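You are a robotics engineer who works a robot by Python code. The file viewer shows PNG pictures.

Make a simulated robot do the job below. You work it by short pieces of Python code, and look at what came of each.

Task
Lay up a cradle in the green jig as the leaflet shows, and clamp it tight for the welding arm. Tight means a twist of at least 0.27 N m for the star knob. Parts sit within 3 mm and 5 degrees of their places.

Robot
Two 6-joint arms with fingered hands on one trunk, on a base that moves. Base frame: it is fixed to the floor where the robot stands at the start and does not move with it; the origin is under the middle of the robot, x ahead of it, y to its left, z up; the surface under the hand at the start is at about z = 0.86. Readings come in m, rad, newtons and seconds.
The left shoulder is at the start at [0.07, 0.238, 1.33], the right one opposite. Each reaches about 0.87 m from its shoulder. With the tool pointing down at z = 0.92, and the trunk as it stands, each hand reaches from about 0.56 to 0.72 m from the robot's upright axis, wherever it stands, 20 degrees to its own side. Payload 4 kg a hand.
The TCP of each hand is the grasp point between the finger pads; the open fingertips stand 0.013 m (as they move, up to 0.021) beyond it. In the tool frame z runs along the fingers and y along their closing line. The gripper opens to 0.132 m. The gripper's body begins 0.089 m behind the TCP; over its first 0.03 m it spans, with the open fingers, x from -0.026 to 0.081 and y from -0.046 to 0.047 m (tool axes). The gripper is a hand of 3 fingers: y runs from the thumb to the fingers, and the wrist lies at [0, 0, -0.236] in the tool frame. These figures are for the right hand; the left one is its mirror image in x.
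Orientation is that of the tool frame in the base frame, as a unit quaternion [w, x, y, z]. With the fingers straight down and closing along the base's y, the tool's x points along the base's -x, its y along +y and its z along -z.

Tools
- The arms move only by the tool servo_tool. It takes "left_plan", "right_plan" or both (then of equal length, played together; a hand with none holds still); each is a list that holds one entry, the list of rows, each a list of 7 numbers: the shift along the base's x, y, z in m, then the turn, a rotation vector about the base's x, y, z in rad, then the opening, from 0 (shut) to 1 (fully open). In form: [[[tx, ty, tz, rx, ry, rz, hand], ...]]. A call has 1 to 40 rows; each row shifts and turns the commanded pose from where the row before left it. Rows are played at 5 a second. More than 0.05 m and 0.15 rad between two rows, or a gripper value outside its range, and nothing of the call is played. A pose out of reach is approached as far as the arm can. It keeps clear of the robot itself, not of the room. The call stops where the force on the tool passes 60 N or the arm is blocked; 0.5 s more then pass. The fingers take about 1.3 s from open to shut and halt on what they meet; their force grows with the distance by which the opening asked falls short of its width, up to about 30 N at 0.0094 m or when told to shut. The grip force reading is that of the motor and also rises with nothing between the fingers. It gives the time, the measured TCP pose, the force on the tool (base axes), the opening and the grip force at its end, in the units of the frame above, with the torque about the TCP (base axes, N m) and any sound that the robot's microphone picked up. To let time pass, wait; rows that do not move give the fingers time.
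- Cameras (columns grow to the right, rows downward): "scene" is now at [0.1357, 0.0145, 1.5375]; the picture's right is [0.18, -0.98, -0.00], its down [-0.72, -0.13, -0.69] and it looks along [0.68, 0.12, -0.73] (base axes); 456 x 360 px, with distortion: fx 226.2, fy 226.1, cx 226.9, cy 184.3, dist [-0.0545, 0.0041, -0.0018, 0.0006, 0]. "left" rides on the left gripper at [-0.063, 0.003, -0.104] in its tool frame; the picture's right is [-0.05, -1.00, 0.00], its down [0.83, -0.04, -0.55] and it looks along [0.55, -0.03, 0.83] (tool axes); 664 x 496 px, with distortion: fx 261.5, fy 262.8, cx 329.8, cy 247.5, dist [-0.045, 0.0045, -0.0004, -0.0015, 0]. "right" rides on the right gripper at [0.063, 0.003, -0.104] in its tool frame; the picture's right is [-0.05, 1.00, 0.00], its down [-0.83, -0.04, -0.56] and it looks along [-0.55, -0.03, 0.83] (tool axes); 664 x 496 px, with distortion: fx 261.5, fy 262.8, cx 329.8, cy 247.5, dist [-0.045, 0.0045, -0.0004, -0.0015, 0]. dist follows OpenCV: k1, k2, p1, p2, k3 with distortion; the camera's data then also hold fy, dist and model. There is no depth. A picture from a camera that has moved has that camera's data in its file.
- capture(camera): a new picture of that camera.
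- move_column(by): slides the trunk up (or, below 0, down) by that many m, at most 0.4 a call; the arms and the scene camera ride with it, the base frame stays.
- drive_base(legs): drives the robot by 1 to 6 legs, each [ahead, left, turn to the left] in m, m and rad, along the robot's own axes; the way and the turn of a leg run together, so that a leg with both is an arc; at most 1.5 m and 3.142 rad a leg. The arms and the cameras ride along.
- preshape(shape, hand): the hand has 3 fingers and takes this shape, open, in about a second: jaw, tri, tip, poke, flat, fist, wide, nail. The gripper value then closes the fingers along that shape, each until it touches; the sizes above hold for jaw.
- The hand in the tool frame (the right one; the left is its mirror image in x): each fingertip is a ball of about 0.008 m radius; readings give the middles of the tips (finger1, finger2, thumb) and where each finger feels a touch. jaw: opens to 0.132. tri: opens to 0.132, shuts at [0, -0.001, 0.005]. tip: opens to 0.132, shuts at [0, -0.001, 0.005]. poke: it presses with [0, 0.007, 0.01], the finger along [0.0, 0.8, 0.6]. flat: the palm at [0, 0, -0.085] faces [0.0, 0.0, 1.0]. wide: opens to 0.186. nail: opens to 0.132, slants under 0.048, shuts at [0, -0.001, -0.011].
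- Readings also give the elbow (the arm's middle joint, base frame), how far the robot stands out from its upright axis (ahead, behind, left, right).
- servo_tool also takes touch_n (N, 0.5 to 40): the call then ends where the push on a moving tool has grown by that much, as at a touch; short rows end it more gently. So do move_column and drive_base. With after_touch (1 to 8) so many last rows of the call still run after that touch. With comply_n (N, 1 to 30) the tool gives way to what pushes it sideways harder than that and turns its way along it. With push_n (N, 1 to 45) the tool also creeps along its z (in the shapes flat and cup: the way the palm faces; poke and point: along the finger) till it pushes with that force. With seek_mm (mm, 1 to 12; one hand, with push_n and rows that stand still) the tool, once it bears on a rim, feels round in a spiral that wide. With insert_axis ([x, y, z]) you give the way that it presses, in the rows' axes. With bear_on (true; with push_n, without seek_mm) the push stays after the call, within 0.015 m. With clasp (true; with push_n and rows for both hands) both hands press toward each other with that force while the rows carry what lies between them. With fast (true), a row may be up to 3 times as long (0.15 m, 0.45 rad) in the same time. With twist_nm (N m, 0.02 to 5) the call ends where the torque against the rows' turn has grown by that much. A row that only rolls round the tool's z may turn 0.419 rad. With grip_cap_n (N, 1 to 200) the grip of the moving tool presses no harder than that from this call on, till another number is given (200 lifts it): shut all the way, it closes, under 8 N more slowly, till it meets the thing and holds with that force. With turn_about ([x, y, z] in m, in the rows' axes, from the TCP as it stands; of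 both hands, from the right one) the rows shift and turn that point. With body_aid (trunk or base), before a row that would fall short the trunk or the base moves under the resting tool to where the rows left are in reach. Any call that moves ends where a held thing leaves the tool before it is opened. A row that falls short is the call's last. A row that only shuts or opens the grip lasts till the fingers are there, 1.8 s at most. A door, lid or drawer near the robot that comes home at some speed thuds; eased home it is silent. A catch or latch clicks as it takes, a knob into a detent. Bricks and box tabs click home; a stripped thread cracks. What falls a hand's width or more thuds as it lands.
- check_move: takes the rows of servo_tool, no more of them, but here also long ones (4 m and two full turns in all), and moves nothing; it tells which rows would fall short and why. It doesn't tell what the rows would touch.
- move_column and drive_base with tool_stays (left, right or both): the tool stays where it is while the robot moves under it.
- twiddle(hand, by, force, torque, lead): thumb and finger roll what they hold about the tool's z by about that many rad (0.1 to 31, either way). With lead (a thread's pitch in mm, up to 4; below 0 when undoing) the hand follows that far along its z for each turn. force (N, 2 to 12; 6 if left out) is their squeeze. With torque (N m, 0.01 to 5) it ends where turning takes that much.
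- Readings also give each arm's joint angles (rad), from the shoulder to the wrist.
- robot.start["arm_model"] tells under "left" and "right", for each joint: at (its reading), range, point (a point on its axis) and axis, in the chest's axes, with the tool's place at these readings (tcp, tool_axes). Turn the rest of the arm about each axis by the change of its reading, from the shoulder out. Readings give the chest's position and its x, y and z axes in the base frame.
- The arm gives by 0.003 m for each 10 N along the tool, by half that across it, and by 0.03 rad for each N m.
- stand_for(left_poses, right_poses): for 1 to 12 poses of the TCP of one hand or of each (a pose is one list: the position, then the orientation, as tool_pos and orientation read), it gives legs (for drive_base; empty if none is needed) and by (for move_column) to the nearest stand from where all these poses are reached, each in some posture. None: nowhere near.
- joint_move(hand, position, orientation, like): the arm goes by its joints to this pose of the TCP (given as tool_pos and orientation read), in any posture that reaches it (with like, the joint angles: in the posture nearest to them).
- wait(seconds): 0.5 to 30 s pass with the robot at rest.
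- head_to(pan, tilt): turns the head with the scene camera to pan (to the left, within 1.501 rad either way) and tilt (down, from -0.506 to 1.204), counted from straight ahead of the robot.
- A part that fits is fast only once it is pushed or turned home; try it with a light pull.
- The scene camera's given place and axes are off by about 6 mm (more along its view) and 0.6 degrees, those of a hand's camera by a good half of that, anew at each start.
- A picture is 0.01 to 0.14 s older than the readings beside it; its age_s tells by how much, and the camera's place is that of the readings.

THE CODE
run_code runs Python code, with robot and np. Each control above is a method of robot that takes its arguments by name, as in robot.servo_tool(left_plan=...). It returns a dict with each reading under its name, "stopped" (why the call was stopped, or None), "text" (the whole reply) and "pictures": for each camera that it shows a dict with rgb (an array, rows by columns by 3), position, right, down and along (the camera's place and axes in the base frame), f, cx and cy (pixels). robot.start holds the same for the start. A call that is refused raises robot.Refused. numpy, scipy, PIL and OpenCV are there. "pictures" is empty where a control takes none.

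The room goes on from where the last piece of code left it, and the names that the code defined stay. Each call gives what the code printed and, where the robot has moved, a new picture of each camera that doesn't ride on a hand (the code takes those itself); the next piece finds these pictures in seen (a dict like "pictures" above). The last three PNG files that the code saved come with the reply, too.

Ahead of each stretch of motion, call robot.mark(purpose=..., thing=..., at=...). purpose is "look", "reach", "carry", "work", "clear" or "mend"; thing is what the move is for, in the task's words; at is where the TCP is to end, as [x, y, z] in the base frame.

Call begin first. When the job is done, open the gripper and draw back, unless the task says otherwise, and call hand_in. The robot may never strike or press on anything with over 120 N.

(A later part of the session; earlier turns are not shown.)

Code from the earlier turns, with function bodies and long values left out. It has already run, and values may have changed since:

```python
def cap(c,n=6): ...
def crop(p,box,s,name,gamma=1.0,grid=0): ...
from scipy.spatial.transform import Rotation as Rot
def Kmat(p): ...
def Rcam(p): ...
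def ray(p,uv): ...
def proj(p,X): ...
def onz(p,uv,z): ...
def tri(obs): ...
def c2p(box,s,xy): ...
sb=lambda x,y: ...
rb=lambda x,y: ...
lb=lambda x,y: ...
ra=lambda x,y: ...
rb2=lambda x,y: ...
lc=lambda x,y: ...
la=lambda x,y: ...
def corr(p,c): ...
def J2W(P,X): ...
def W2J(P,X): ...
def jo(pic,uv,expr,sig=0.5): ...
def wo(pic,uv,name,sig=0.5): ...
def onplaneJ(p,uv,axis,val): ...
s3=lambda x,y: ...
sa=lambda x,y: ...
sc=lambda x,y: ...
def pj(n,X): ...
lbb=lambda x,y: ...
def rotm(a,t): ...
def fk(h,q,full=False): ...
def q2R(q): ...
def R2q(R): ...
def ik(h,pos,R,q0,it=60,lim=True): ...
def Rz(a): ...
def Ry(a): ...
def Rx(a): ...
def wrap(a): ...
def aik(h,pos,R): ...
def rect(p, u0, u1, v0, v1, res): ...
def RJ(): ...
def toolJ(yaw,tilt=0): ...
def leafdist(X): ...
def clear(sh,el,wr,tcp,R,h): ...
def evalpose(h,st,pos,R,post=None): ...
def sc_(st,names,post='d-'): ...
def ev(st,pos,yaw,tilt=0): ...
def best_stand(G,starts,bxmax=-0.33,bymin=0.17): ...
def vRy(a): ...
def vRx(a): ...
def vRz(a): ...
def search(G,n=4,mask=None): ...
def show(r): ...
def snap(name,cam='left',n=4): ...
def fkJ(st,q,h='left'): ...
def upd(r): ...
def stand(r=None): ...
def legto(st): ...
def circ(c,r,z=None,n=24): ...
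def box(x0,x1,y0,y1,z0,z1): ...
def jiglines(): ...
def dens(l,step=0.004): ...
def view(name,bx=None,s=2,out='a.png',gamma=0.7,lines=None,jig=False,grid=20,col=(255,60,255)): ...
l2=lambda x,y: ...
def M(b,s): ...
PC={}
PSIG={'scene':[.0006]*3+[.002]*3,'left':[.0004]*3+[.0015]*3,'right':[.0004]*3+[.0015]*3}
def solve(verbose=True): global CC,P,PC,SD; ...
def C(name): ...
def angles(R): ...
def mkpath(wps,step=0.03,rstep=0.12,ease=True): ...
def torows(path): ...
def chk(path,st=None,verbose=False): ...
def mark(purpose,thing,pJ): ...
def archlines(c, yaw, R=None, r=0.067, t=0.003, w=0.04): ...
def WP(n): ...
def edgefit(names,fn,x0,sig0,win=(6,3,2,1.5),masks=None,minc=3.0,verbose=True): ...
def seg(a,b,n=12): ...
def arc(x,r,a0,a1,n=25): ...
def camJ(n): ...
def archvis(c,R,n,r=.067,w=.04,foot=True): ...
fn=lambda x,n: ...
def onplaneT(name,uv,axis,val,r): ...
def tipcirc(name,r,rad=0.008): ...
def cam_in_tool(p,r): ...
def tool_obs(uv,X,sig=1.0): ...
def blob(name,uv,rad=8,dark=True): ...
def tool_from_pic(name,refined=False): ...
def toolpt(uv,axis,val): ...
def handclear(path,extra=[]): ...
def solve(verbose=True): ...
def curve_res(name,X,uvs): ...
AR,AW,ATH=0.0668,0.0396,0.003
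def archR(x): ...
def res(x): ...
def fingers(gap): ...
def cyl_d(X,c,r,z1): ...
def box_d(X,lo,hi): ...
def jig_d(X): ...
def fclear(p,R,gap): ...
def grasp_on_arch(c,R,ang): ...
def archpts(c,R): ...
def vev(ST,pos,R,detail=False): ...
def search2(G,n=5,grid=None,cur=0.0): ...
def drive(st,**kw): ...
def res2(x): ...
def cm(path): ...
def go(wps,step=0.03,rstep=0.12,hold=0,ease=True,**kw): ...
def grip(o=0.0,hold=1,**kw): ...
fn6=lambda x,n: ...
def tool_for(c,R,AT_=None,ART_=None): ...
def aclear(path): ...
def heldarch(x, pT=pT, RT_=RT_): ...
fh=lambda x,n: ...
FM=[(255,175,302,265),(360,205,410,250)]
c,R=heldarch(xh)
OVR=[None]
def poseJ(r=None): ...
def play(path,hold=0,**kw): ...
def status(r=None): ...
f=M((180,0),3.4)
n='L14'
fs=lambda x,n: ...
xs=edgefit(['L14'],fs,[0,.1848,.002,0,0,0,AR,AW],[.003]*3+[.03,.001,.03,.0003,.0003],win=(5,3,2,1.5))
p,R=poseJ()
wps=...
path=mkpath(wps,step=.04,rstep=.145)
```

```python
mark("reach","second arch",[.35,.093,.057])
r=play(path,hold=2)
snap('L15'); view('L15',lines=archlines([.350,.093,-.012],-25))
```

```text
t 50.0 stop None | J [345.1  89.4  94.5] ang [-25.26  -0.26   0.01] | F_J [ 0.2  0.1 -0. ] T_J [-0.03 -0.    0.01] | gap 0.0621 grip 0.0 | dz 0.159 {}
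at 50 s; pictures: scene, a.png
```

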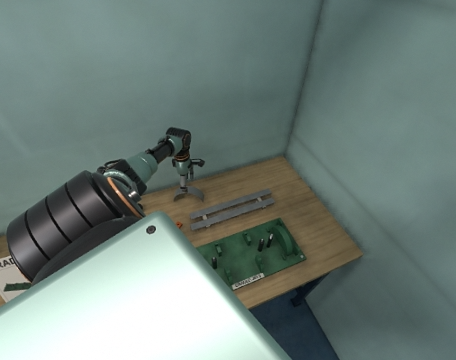

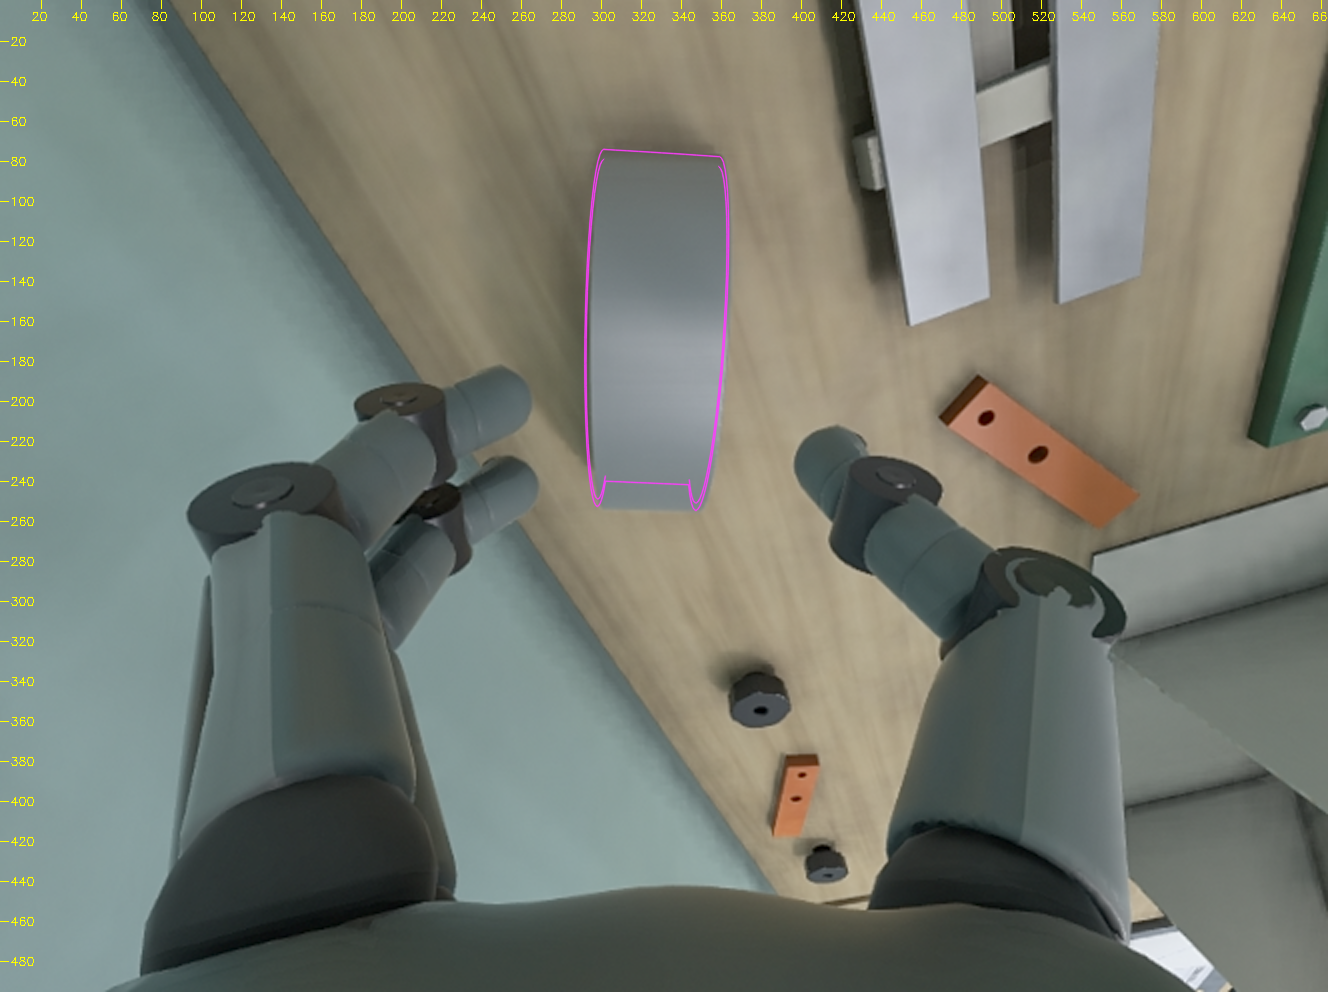

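```python
f=M((0,0),2)
view('L15',(350,320,440,450),9,'b.png',gamma=0.55,grid=10)
view('L15',(410,0,590,270),4.5,'c.png',gamma=0.7,grid=10)
xb=edgefit(['L15','L3'],fn,[.350,.093,np.radians(-25),-.012,.067,.04],[.01,.01,.1,.003,.002,.001],win=(4,2,1.5))
xb1=edgefit(['L15'],fn,xb,[.01,.01,.1,.0003,.0003,.0003],win=(3,2,1.5))
yb=np.degrees(xb1[2]); zg=.0572
mark("reach","second arch",[xb1[0],xb1[1],zg])
r=go([([xb1[0],xb1[1],.075],toolJ(yb),.46),([xb1[0],xb1[1],zg],toolJ(yb),.42)],step=.02)
r=grip(0.0,hold=1,grip_cap_n=24)
snap('L16'); view('L16',(180,40,480,340),4,'a.png',lines=fn(xb1,'L16'))
```

```text
fit [ 0.3489  0.0939 -0.4243 -0.0116  0.0673  0.0395] ± [0.0001 0.0001 0.0016 0.0005 0.0002 0.0001] n [65, 51] med res px 0.28
fit [ 0.3488  0.0938 -0.4244 -0.0116  0.0672  0.0394] ± [0.0001 0.0002 0.0016 0.0003 0.0002 0.0001] n [63] med res px 0.18
rows 4 min margin 0.204 at 3 min clearance 0.099 max dq 0.07
t 51.2 stop None | J [347.6  91.8  56.4] ang [-24.2    0.01   0.26] | F_J [ 0.4 -0.4  1.3] T_J [0.02 0.04 0.01] | gap 0.0556 grip 0.1 | dz 0.159 {}
t 52.7 stop None | J [347.9  92.   56.2] ang [-24.04   0.11   0.3 ] | F_J [0.2 0.1 0.2] T_J [-0.01 -0.04  0.02] | gap 0.0362 grip 23.7 | dz 0.159 {'left_touch': [[-0.0105, 0.0205, 0.005], [0.0115, 0.0197, 0.0047], [0.0002, -0.02, 0.0035]]}
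at 53 s; pictures: scene, b.png, c.png, a.png
```

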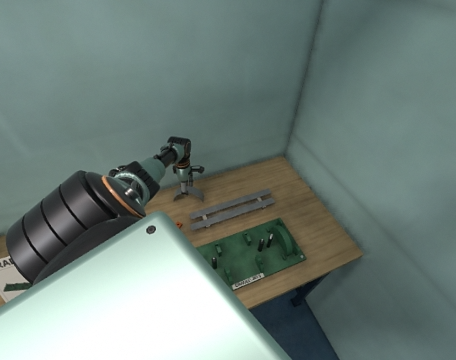

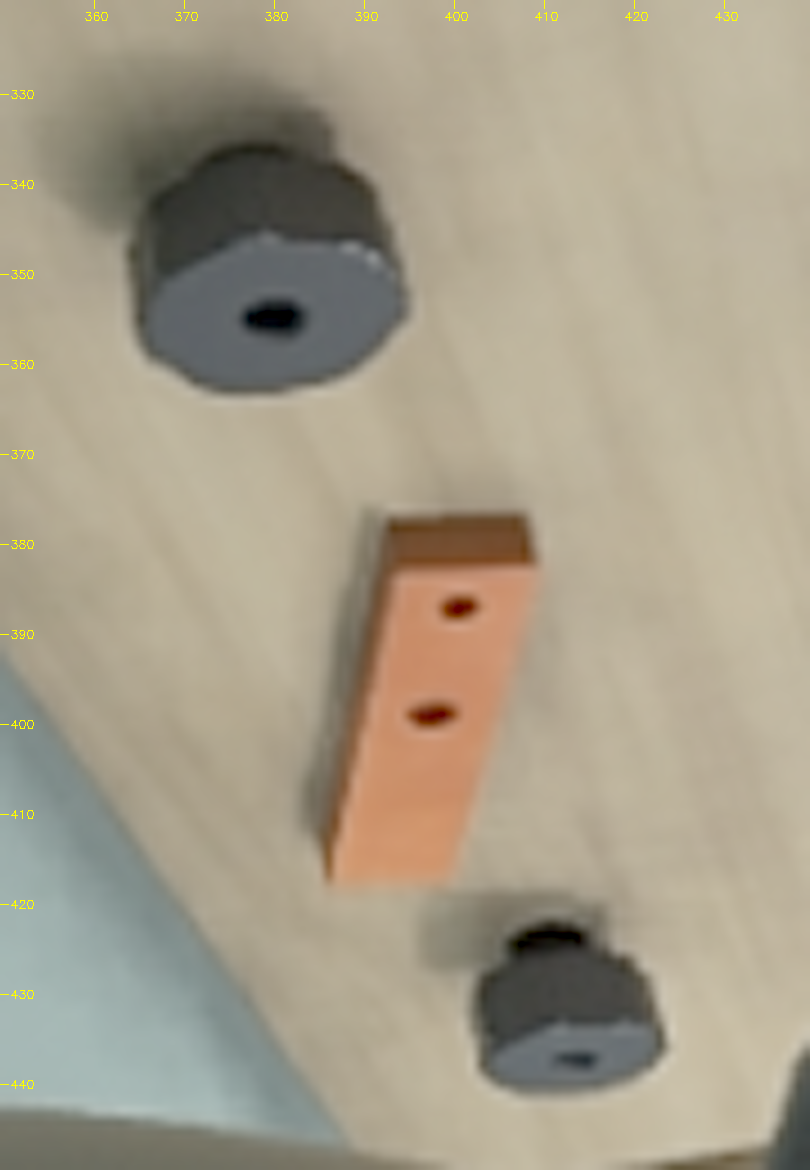

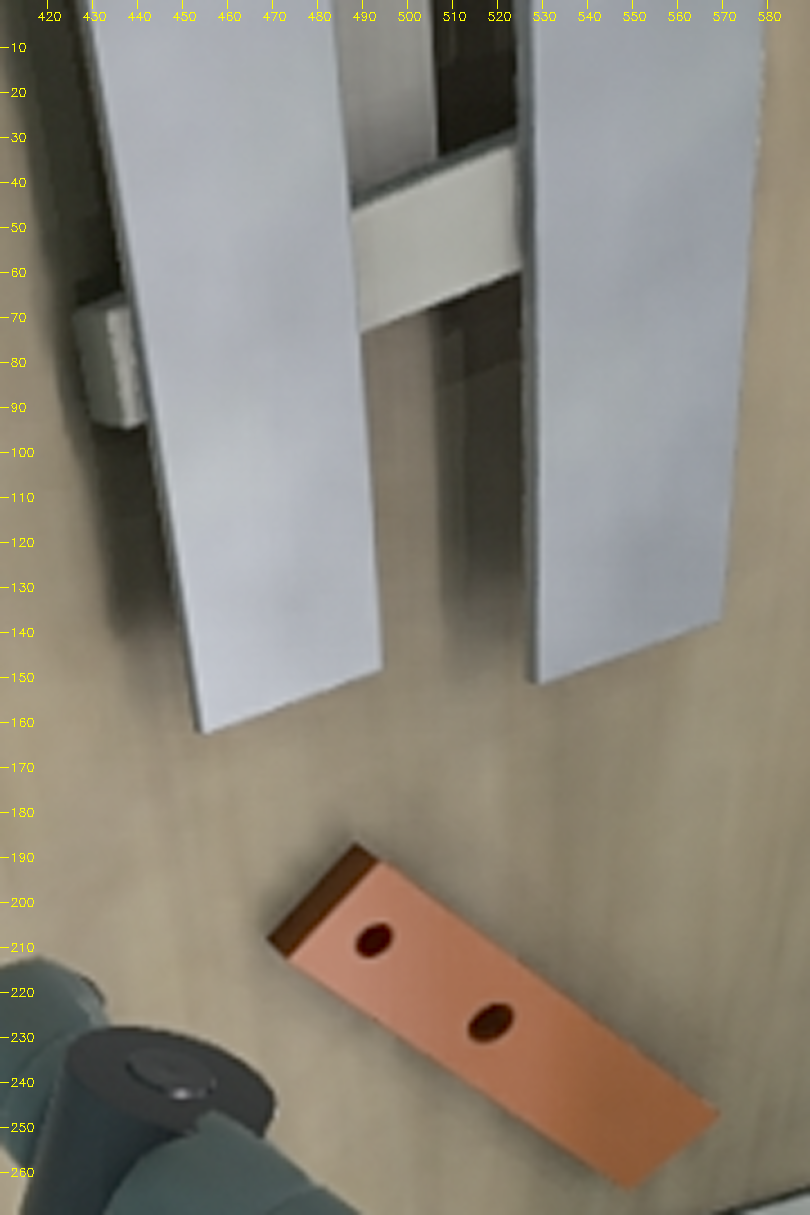

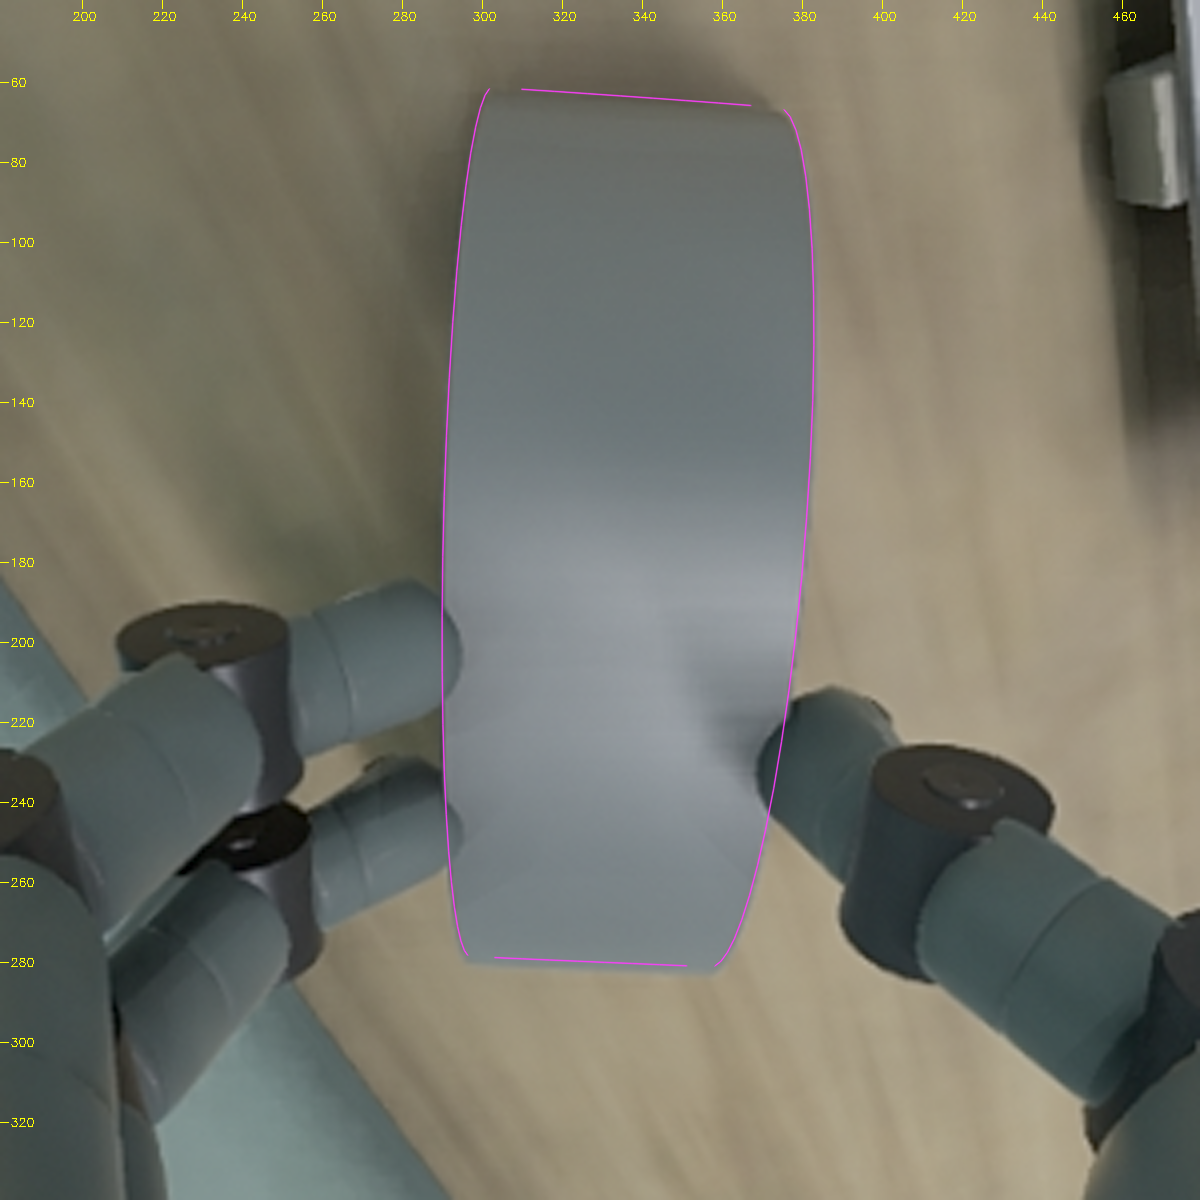

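```python
f=M((410,0),4.5); n='L15'
wo(n,f(374,940),'h2',.3);wo(n,f(491,1023),'h1',.3);wo(n,f(722,619),'s1l');wo(n,f(539,683),'s1lf');wo(n,f(382,667),'s2l');wo(n,f(203,734),'s2lf')
f=M((350,320),9); wo(n,f(273,317),'k1',.3);wo(n,f(577,1060),'k2',.3);wo(n,f(459,607),'g2',.3);wo(n,f(432,714),'g1',.3)
AR,AW=0.0673,0.0396
pT,RT_=tool_from_pic('L16')
x16=edgefit(['L16'],fn,xb1,[.003,.003,.03,.001,.0001,.0001],win=(3,2,1.5),masks={'L16':[(260,180,300,262),(360,208,400,250)]})
AT=RT_.T@(np.array([x16[0],x16[1],x16[3]])-pT); ART=RT_.T@Rz(x16[2]); print(AT*1000,ART)
RlR=Rz(-np.pi/2)
def AW_(c,yaw): return tool_for(c,Rz(np.radians(yaw)))+(0,)
wps=[AW_([.345,.088,.025],-25),AW_([.29,-.02,.065],-48),AW_([.20,-.14,.085],-75),AW_([.12,-.187,.088],-88),AW_([.03,-.187,.086],-90),AW_([.004,-.185,.072],-90),AW_([0,-.1848,.054],-90)]
path=mkpath(wps,step=.035,rstep=.13); chk(path); print(cm(path)); aclear(path)
```

```text
fit [ 0.3492  0.0946 -0.4271 -0.0107  0.0672  0.0394] ± [0.0001 0.0001 0.0015 0.0003 0.0001 0.0001] n [53] med res px 0.19
[ 1.2584 -1.0544 67.3414] [[-0.0038  1.      0.0048]
 [ 1.      0.0038  0.001 ]
 [ 0.001   0.0048 -1.    ]]
rows 18 min margin 0.112 at 17 min clearance 0.099 max dq 0.12
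True
[347.  92.   2.] {} {}
[344.  85.  26.] {} {}
[329.  57.  36.] {} {}
[315.  29.  47.] {} {}
[301.   1.  57.] {} {}
[285. -27.  66.] {} {}
[265. -53.  71.] {} {}
[245. -80.  75.] {} {}
[ 225. -106.   79.] {} {}
[ 205. -133.   84.] {} {}
[ 179. -152.   86.] {} {}
[ 150. -169.   87.] {} {}
[ 122. -186.   88.] {} {}
[  89. -187.   87.] {} {}
[  55. -187.   87.] {} {}
[  23. -186.   82.] {} {}
[   3. -185.   67.] {} {}
[  -0. -185.   54.] {'ostop': 8.8} {}
at 53 s; pictures: scene
```

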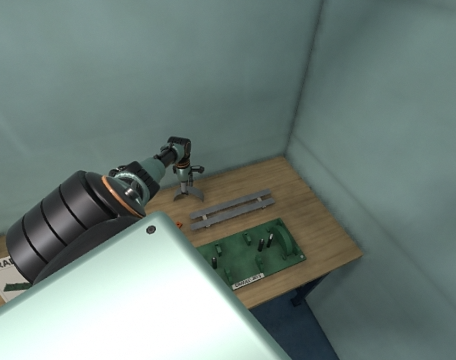

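```python
mark("carry","second arch to the right saddle",tool_for([0,-.1848,0],RlR)[0])
r=play(path,hold=2)
snap('L17'); pT,RT_=tool_from_pic('L17')
view('L17',(180,0,580,330),3.4,'a.png',gamma=0.6,lines=archlines(pT+RT_@AT,0,RT_@ART,AR,ATH,AW),jig=True)
view('L17',(180,0,580,330),3.4,'b.png',gamma=0.6)
```

```text
t 57.9 stop None | J [   0.3 -186.2  124.2] ang [-89.78   0.07  -0.36] | F_J [ 0.1  0.1 -2.7] T_J [ 0.01  0.02 -0.02] | gap 0.0362 grip 24.1 | dz 0.158 {'left_touch': [[-0.0109, 0.0202, 0.005], [0.0117, 0.02, 0.0045], [-0.0005, -0.0195, 0.0033]]}
at 58 s; pictures: scene, a.png, b.png
```

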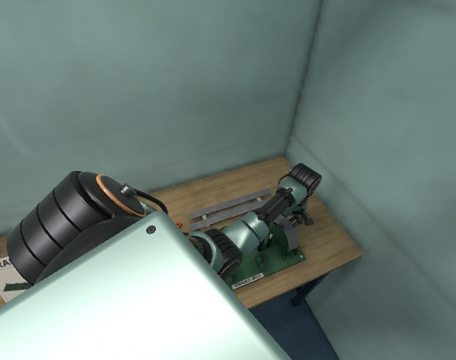

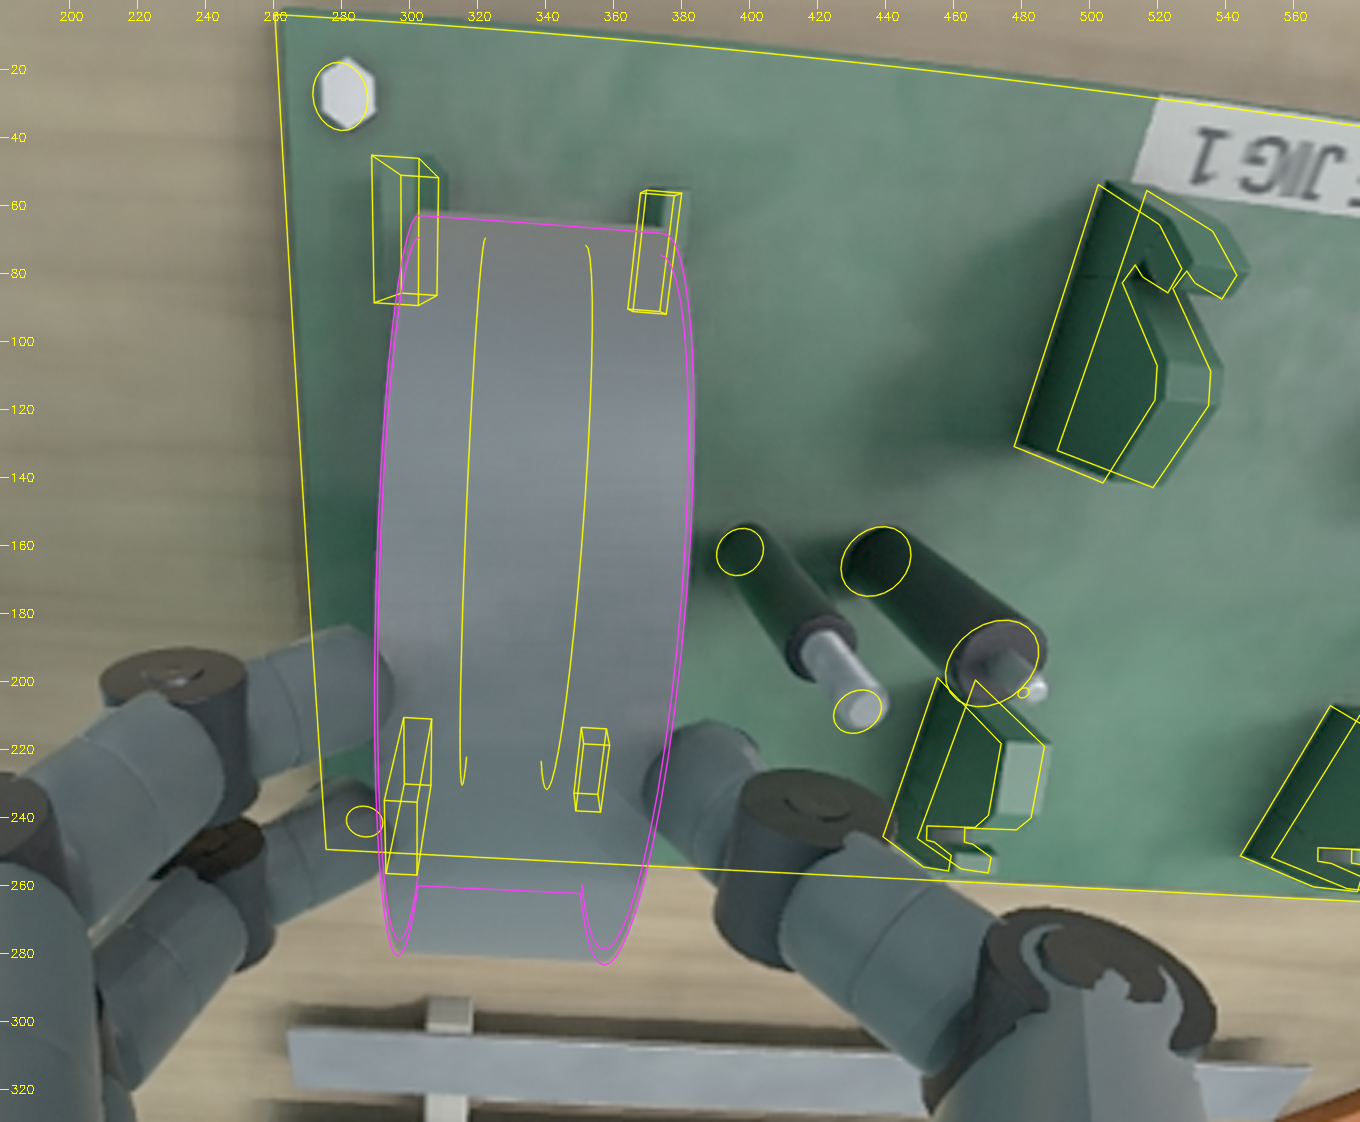

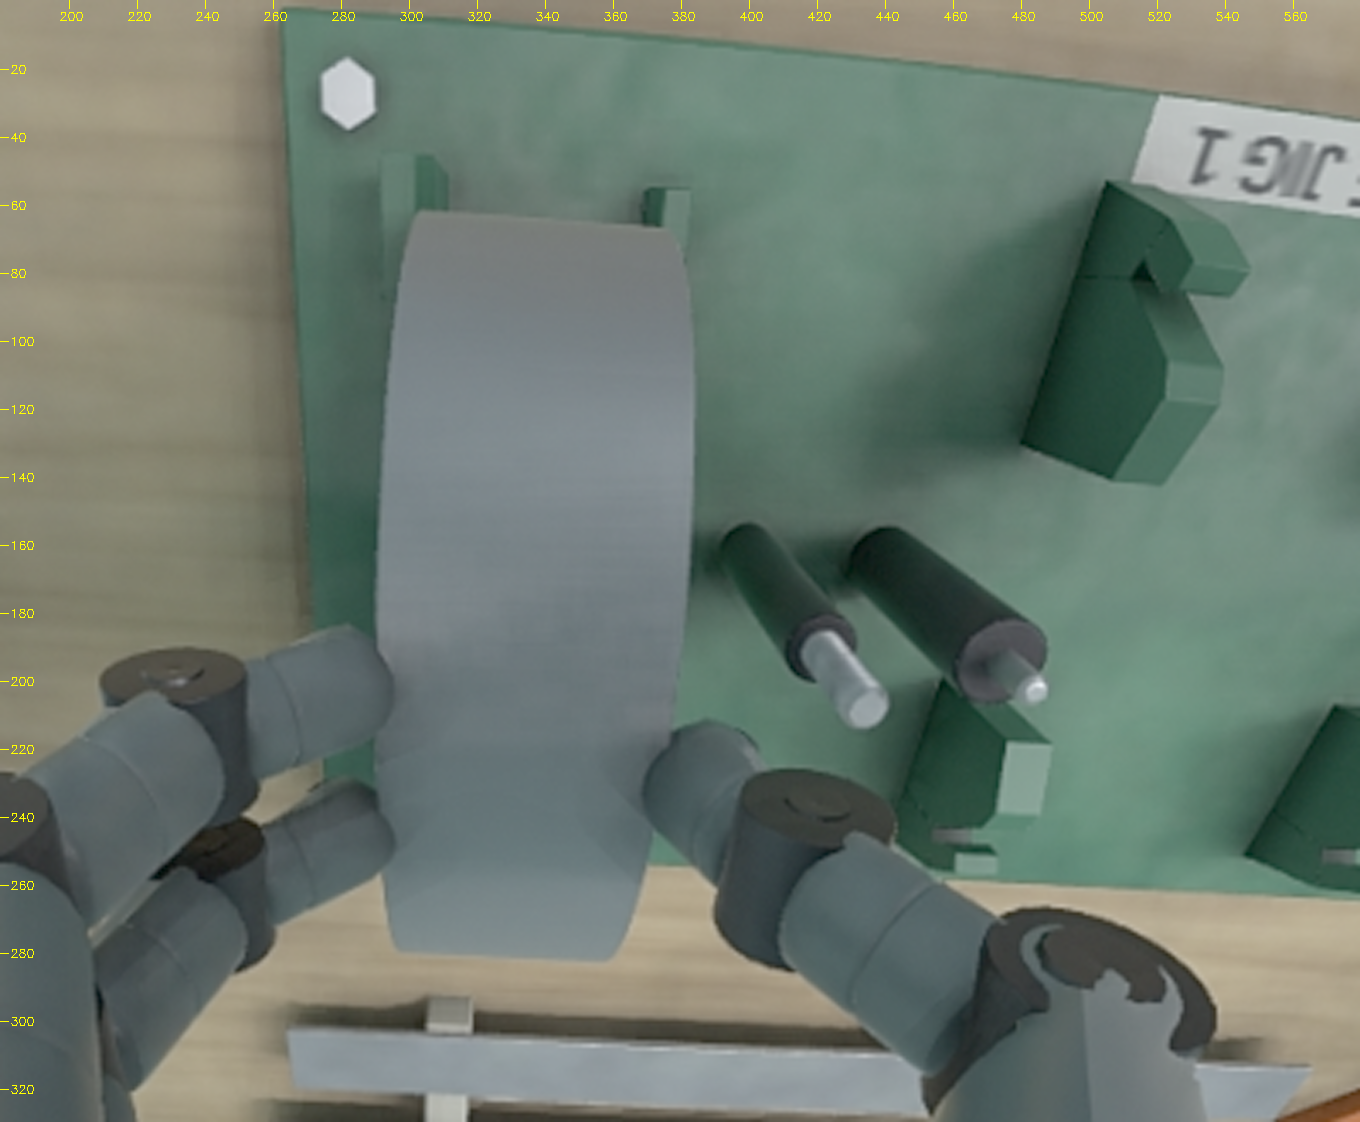

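```python
PSIG['left']=[.0006]*3+[.002]*3
f=M((180,0),3.4); n='L17'
jo(n,f(348,93),'-bx,-by,bz',.4);jo(n,f(281,8),'-px,-py,0');jo(n,f(866,708),'0,-sy,sz',.4);jo(n,f(1036,690),'0,-ny,nz',.5);jo(n,f(1002,661),'0,-ny,hz',.4)
jo(n,f(1019,442),'-qx0,-qy-qt,0');jo(n,f(1106,181),'-qx1,-qy-qt,0');jo(n,f(1112,480),'-qx0,-qy-qt,qz0');jo(n,f(1162,486),'-qx0,-qy+qt,qz0');jo(n,f(1165,398),'-qx2,-qy-qt,qz2');jo(n,f(1220,402),'-qx2,-qy+qt,qz2')
jo(n,f(1005,740),'qx0,-qy-qt,qz0');jo(n,f(1051,743),'qx0,-qy+qt,qz0');jo(n,f(997,813),'qx2,-qy-qt,qz2');jo(n,f(1039,815),'qx2,-qy+qt,qz2');jo(n,f(1336,706),'qx0,qy-qt,0');jo(n,f(1245,853),'qx1,qy-qt,0');jo(n,f(380,153),'-x1,-o1,oh',.7);jo(n,f(691,189),'-x1,-i0,ih',.7)
wo(n,f(286,1028),'s1r');wo(n,f(293,1086),'s1rf');wo(n,f(1312,1067),'s1l')
wo('R0',rb(204,1075),'s1rf',.7); wo('S0',sb(1083,318),'s1rf',.7)
solve()
pT,RT_=tool_from_pic('L17',True)
def heldarch(x):
    g0=np.array([0,0,.0045]); Q=Rot.from_rotvec(x[3:]).as_matrix()
    return pT+RT_@(g0+Q@(AT-g0)+x[:3]),RT_@Q@ART
fh=lambda x,n:archvis(*heldarch(x),n,AR,AW,foot=False)
xh=edgefit(['L17'],fh,np.zeros(6),[.0005,.001,.001,.01,.05,.02],win=(4,2,1.5),masks={'L17':FM})
c,R=heldarch(xh); print(c*1000,np.degrees(Rot.from_matrix(R@RlR.T).as_rotvec()))
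```

```text
big L0 px,py,0 [1.2983 0.7257]
  big L3 -x1,i1,ih [-1.5002  0.4036]
  big L3 x0,o0,0 [0.4644 1.3134]
  big L3 -x1,o0,0 [-1.6223 -1.9764]
  big L7b qx2,-qy+qt,qz2 [-0.3218  2.1034]
  big L7b -qx0,-qy+qt,0 [-1.2812 -0.3779]
  big L7b -bx,-by,bz [ 1.3391 -0.5286]
rms 0.6429375985357504
jx=390.4±0.3 jy=-91.7±0.3 jz=874.0±0.8 jh=284.0±1.3 px=98.7±0.2 py=238.5±0.4 bx=85.9±0.2 by=225.6±0.3 bz=2.7±0.3 sy=127.7±0.2 sz=93.3±0.3 ny=91.8±0.2 nz=80.3±0.3 qy=60.0±0.1 qt=5.6±0.1 qx0=30.2±0.1 qx1=83.1±0.2 qz0=39.3±0.2 qx2=46.7±0.1 qz2=45.7±0.2 s0=173.8±0.4 s1=195.7±0.4 sb=62.8±0.2 i0=155.9±0.3 i1=163.2±0.4 ih=10.1±0.6 o0=205.9±0.5 o1=213.9±0.3 oh=45.2±0.4 x0=51.9±0.2 x1=73.6±0.2 hz=67.2±0.3 zt=-12.0±2.0
h1 [204.7 201.6  -2.7]; h2 [226.6 173.3  -2.9]; s1r [ 170.9 -256.3    8. ]; s1l [173.  128.5   6.3]; s1lf [202.1 128.4   6.5]; s2l [226.6 116.7   5.6]; s2lf [256.2 116.7   6.3]; k1 [372.  318.9   9.5]; k2 [383.  586.   10.3]; g1 [380.9 462.6  -3.1]; g2 [368.4 428.6  -3. ]; a2n [239.1 368.9 -11.9]; a2f [278.7 372.5 -12.4]; lf [170.2 289.5 -13.5]; tp181 [-349.6  237.4 -869.2]; tp182 [-326.8  230.7 -869. ]; tp183 [-360.   160.9 -869.9]; tp184 [-349.   239.6 -869.1]; tp185 [-326.1  233.1 -869.1]; tp186 [-361.   157.6 -869.9]; s1rf [ 200.8 -256.4    8.1]; 
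CC left [-1.4684  2.5937 -0.8715 -3.9462  2.229  -0.5597] [0.3807 0.4085 0.7007 0.9043 1.1063 1.3255]
S0 [-0.  -0.   0.   0.   0.1  0.1]; L0 [-0.  -0.2 -0.6  1.5 -0.1  0.4]; R0 [-0.1  0.  -0.1 -0.1 -0.3 -0.7]; S3 [-0.   0.1  0.  -0.4 -0.3  0.1]; L1 [ 0.2  0.2 -0.  -1.3  0.4 -1. ]; S4 [ 0.1 -0.  -0.  -0.1  0.2 -0.3]; L2 [0.6 0.1 0.  0.2 1.1 1.7]; L3 [ 0.7  0.6  1.1  0.1 -0.9  1.6]; L4 [ 0.3 -0.1  0.1 -0.   0.6  0.6]; L5 [-0.5 -0.5 -0.2  1.5 -0.5 -0.6]; T [ 0.1  0.3 -0.  -0.5  0.   1.1]; L7b [ 0.4  0.5 -0.1 -1.8  1.1  0.4]; L8 [-0.4 -0.4 -0.3 -0.6 -0.8 -1.6]; L11 [ 0.4  0.1 -0.5 -0.3 -1.8 -0. ]; L12 [-0.8 -0.4  0.   1.1 -0.2 -1.2]; L14 [-1.  -0.2  0.6  0.9  1.  -1.2]; L15 [ 0.1 -0.  -0.2 -1.1  0.6 -0.1]; L17 [-0.4  0.1  0.2 -0.8 -0.1 -0.1]; 
Traceback (most recent call last):
  File "code58", line 15, in <module>
    xh=edgefit(['L17'],fh,np.zeros(6),[.0005,.001,.001,.01,.05,.02],win=(4,2,1.5),masks={'L17':FM})
  File "code28", line 26, in edgefit
    s=least_squares(res,x,x_scale=sig0,loss='cauchy',f_scale=1.5); x=s.x
  File "code28", line 25, in res
    return np.concatenate([((np.vstack(pts(x,n))-T[n][0])*T[n][1]).sum(1)[T[n][2]]/0.5 for n in names]+[(x-x0)/sig0])
                             ~~~~~~~~~~~~~~~~~~~^~~~~~~~
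ValueError: operands could not be broadcast together with shapes (58,2) (66,2)
at 58 s; pictures: none, as the robot has not moved
```

```python
fh=lambda x,n:archvis(*heldarch(x),n,AR,AW,foot=True)
xh=edgefit(['L17'],fh,np.zeros(6),[.0005,.001,.001,.01,.05,.02],win=(4,2,1.5),masks={'L17':FM})
c,R=heldarch(xh); e=np.degrees(Rot.from_matrix(R@RlR.T).as_rotvec()); print(c*1000,e)
OVR[0]=(pT,RT_); AT=RT_.T@(c-pT); ART=RT_.T@R
YR=-.1845
pf,Rf_=tool_for([0,YR,0],RlR); print(pf,angles(Rf_),fclear(pf,Rf_,.036),fclear(pf,Rf_,.048))
path=mkpath([tool_for([0,YR,.042],RlR)+(0,),tool_for([0,YR,-.003],RlR)+(0,)],step=.008,rstep=.05); chk(path)
if np.abs(e).max()<3 and cm(path):
    r=play(path,touch_n=4)
    snap('L18'); pT,RT_=tool_from_pic('L18'); print('arch centre',(pT+RT_@AT)*1000)
    view('L18',(180,0,580,330),3.4,'a.png',gamma=0.6,lines=archlines([0,YR,0],0,RlR,AR,ATH,AW),jig=True)
    view('L18',(180,0,580,330),3.4,'b.png',gamma=0.6)
```

```text
fit [-0.      0.0004  0.0006  0.0073 -0.0098  0.0003] ± [0.0005 0.0001 0.0002 0.0036 0.008  0.0017] n [54] med res px 0.2
[   2.0062 -186.1265   55.1682] [0.1988 0.7772 0.0888]
[-0.0016 -0.185   0.0679] [-89.76   0.84  -0.47] {'stud': 1.2, 'saddle': 6.8} {'stud': -2.2, 'saddle': 12.8}
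rows 10 min margin 0.11 at 2 min clearance 0.242 max dq 0.02
t 61.1 stop stopped in row 10 (left hand): the force on the tool changed by as much as was asked; the commanded pose now lies on the row's line, as far along as the tool got | J [  -4.7 -185.1   68.7] ang [-89.59   1.09  -0.5 ] | F_J [ 0.9 -0.3 -1.2] T_J [ 0.04 -0.01 -0.03] | gap 0.0359 grip 24.2 | dz 0.158 {'left_touch': [[-0.0104, 0.0204, 0.0048], [0.0123, 0.0206, 0.0054], [0.0, -0.0196, 0.0035]]}
arch centre [  -0.9535 -186.46     -0.4812]
at 61 s; pictures: scene, a.png, b.png
```

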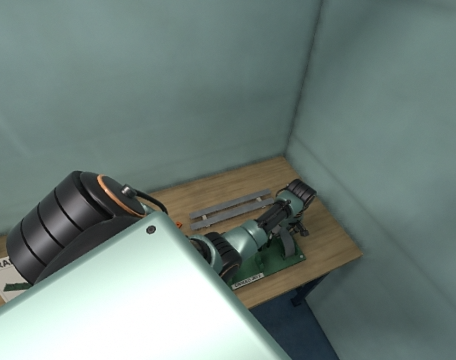

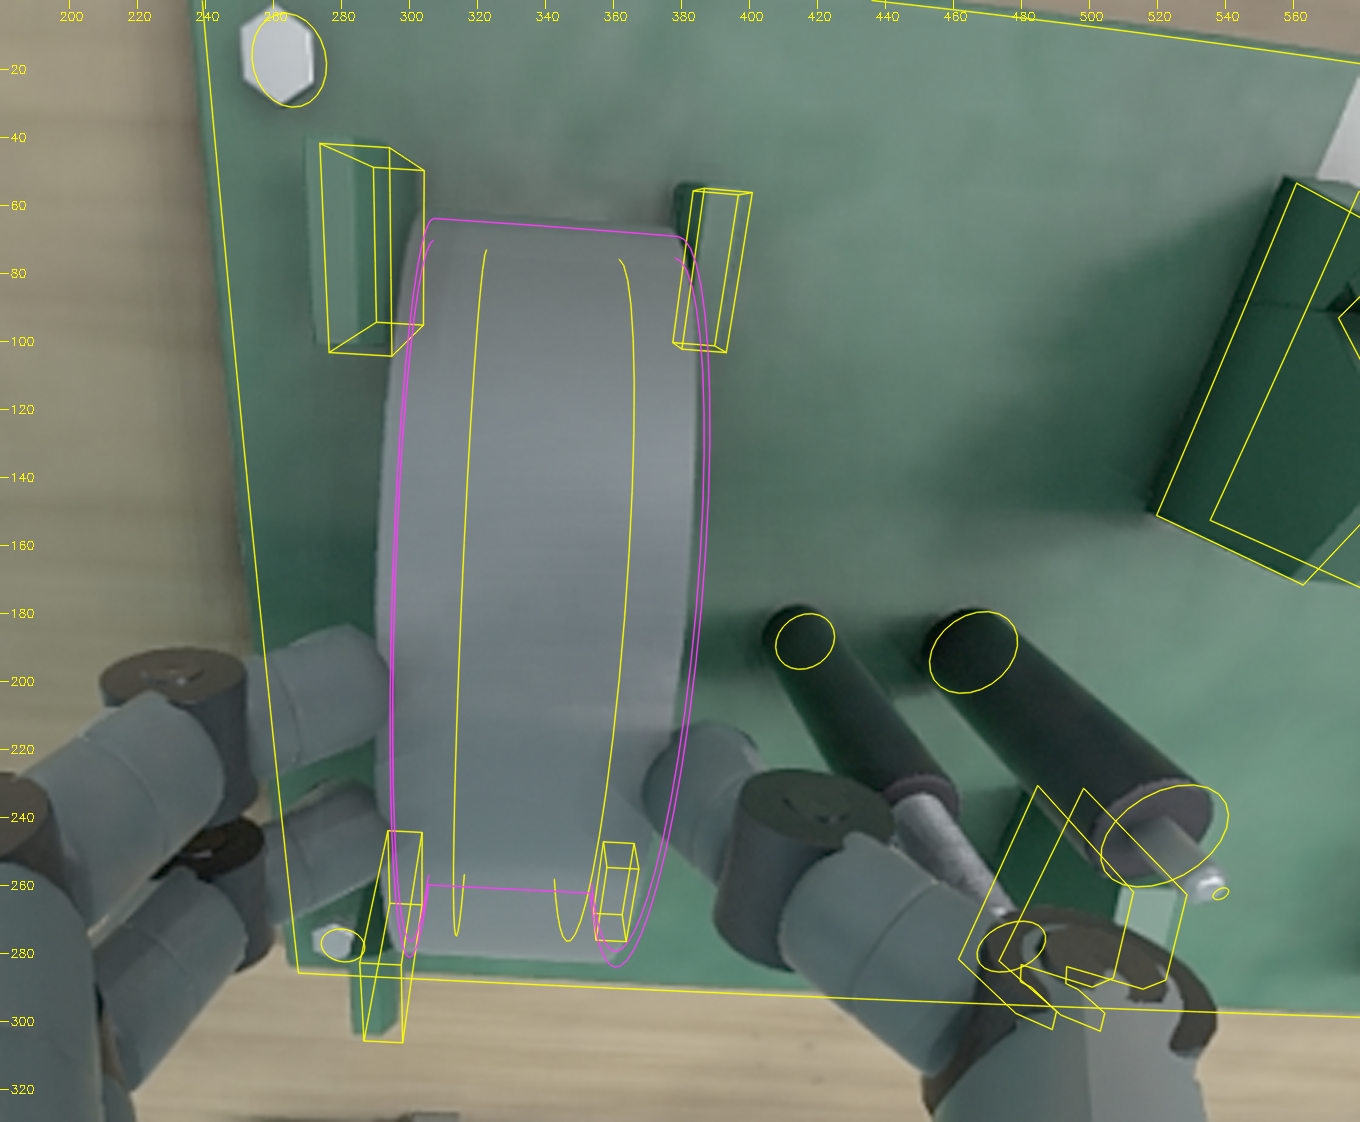

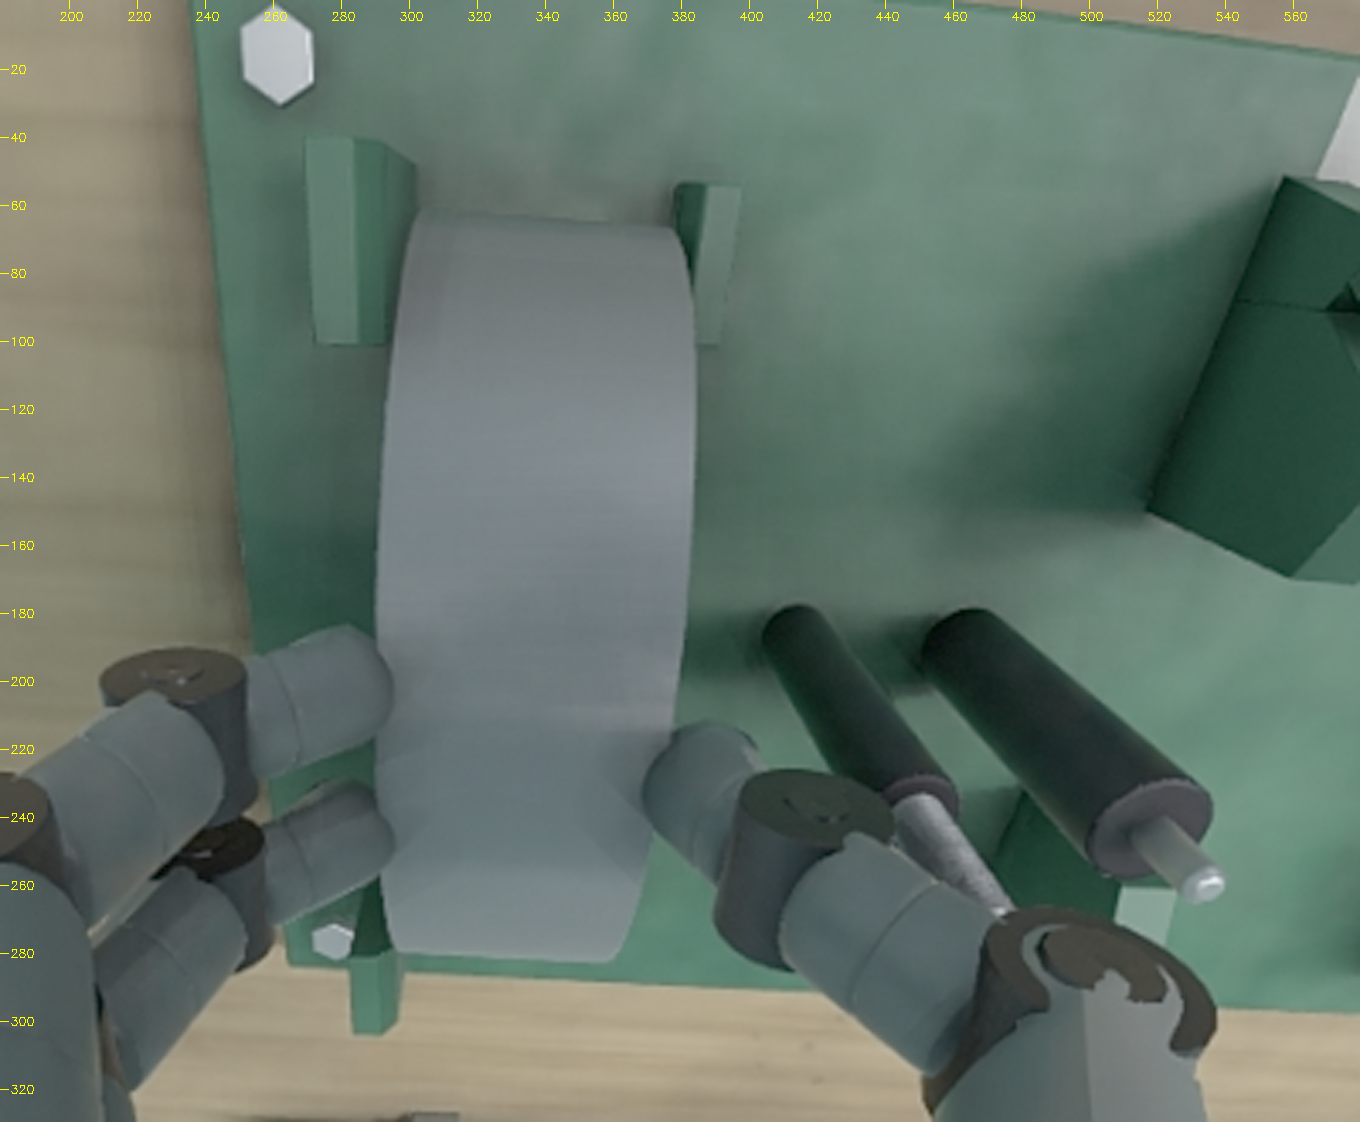

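```python
p,R=poseJ()
mark("clear","second arch",p+[0,0,.05])
path=[(p,R,.335),(p,R,.335),(p+[0,0,.006],R,.335),(p+[0,0,.018],R,.345),(p+[0,0,.033],R,.36),(p+[0,0,.046],R,.37)]
print([fclear(a,b,o*.132) for a,b,o in path])
r=play(path,hold=1)
snap('L19'); view('L19',(180,0,664,340),2.8,'a.png',gamma=0.6,lines=archlines([0,YR,0],0,RlR,AR,ATH,AW),jig=True)
view('L19',(180,0,664,340),2.8,'b.png',gamma=0.6)
```

```text
[{'stud': 0.2, 'saddle': 10.9}, {'stud': 0.2, 'saddle': 10.9}, {'stud': 3.4, 'saddle': 12.0}, {'stud': 8.9, 'saddle': 19.0}, {'stud': 14.0}, {'stud': 19.5}]
t 63.5 stop None | J [  -2.4 -183.3  115.2] ang [-89.59   1.09  -0.5 ] | F_J [ 0.   0.5 -0.3] T_J [-0.   -0.01 -0.01] | gap 0.048 grip 0.2 | dz 0.158 {}
at 64 s; pictures: scene, a.png, b.png
```

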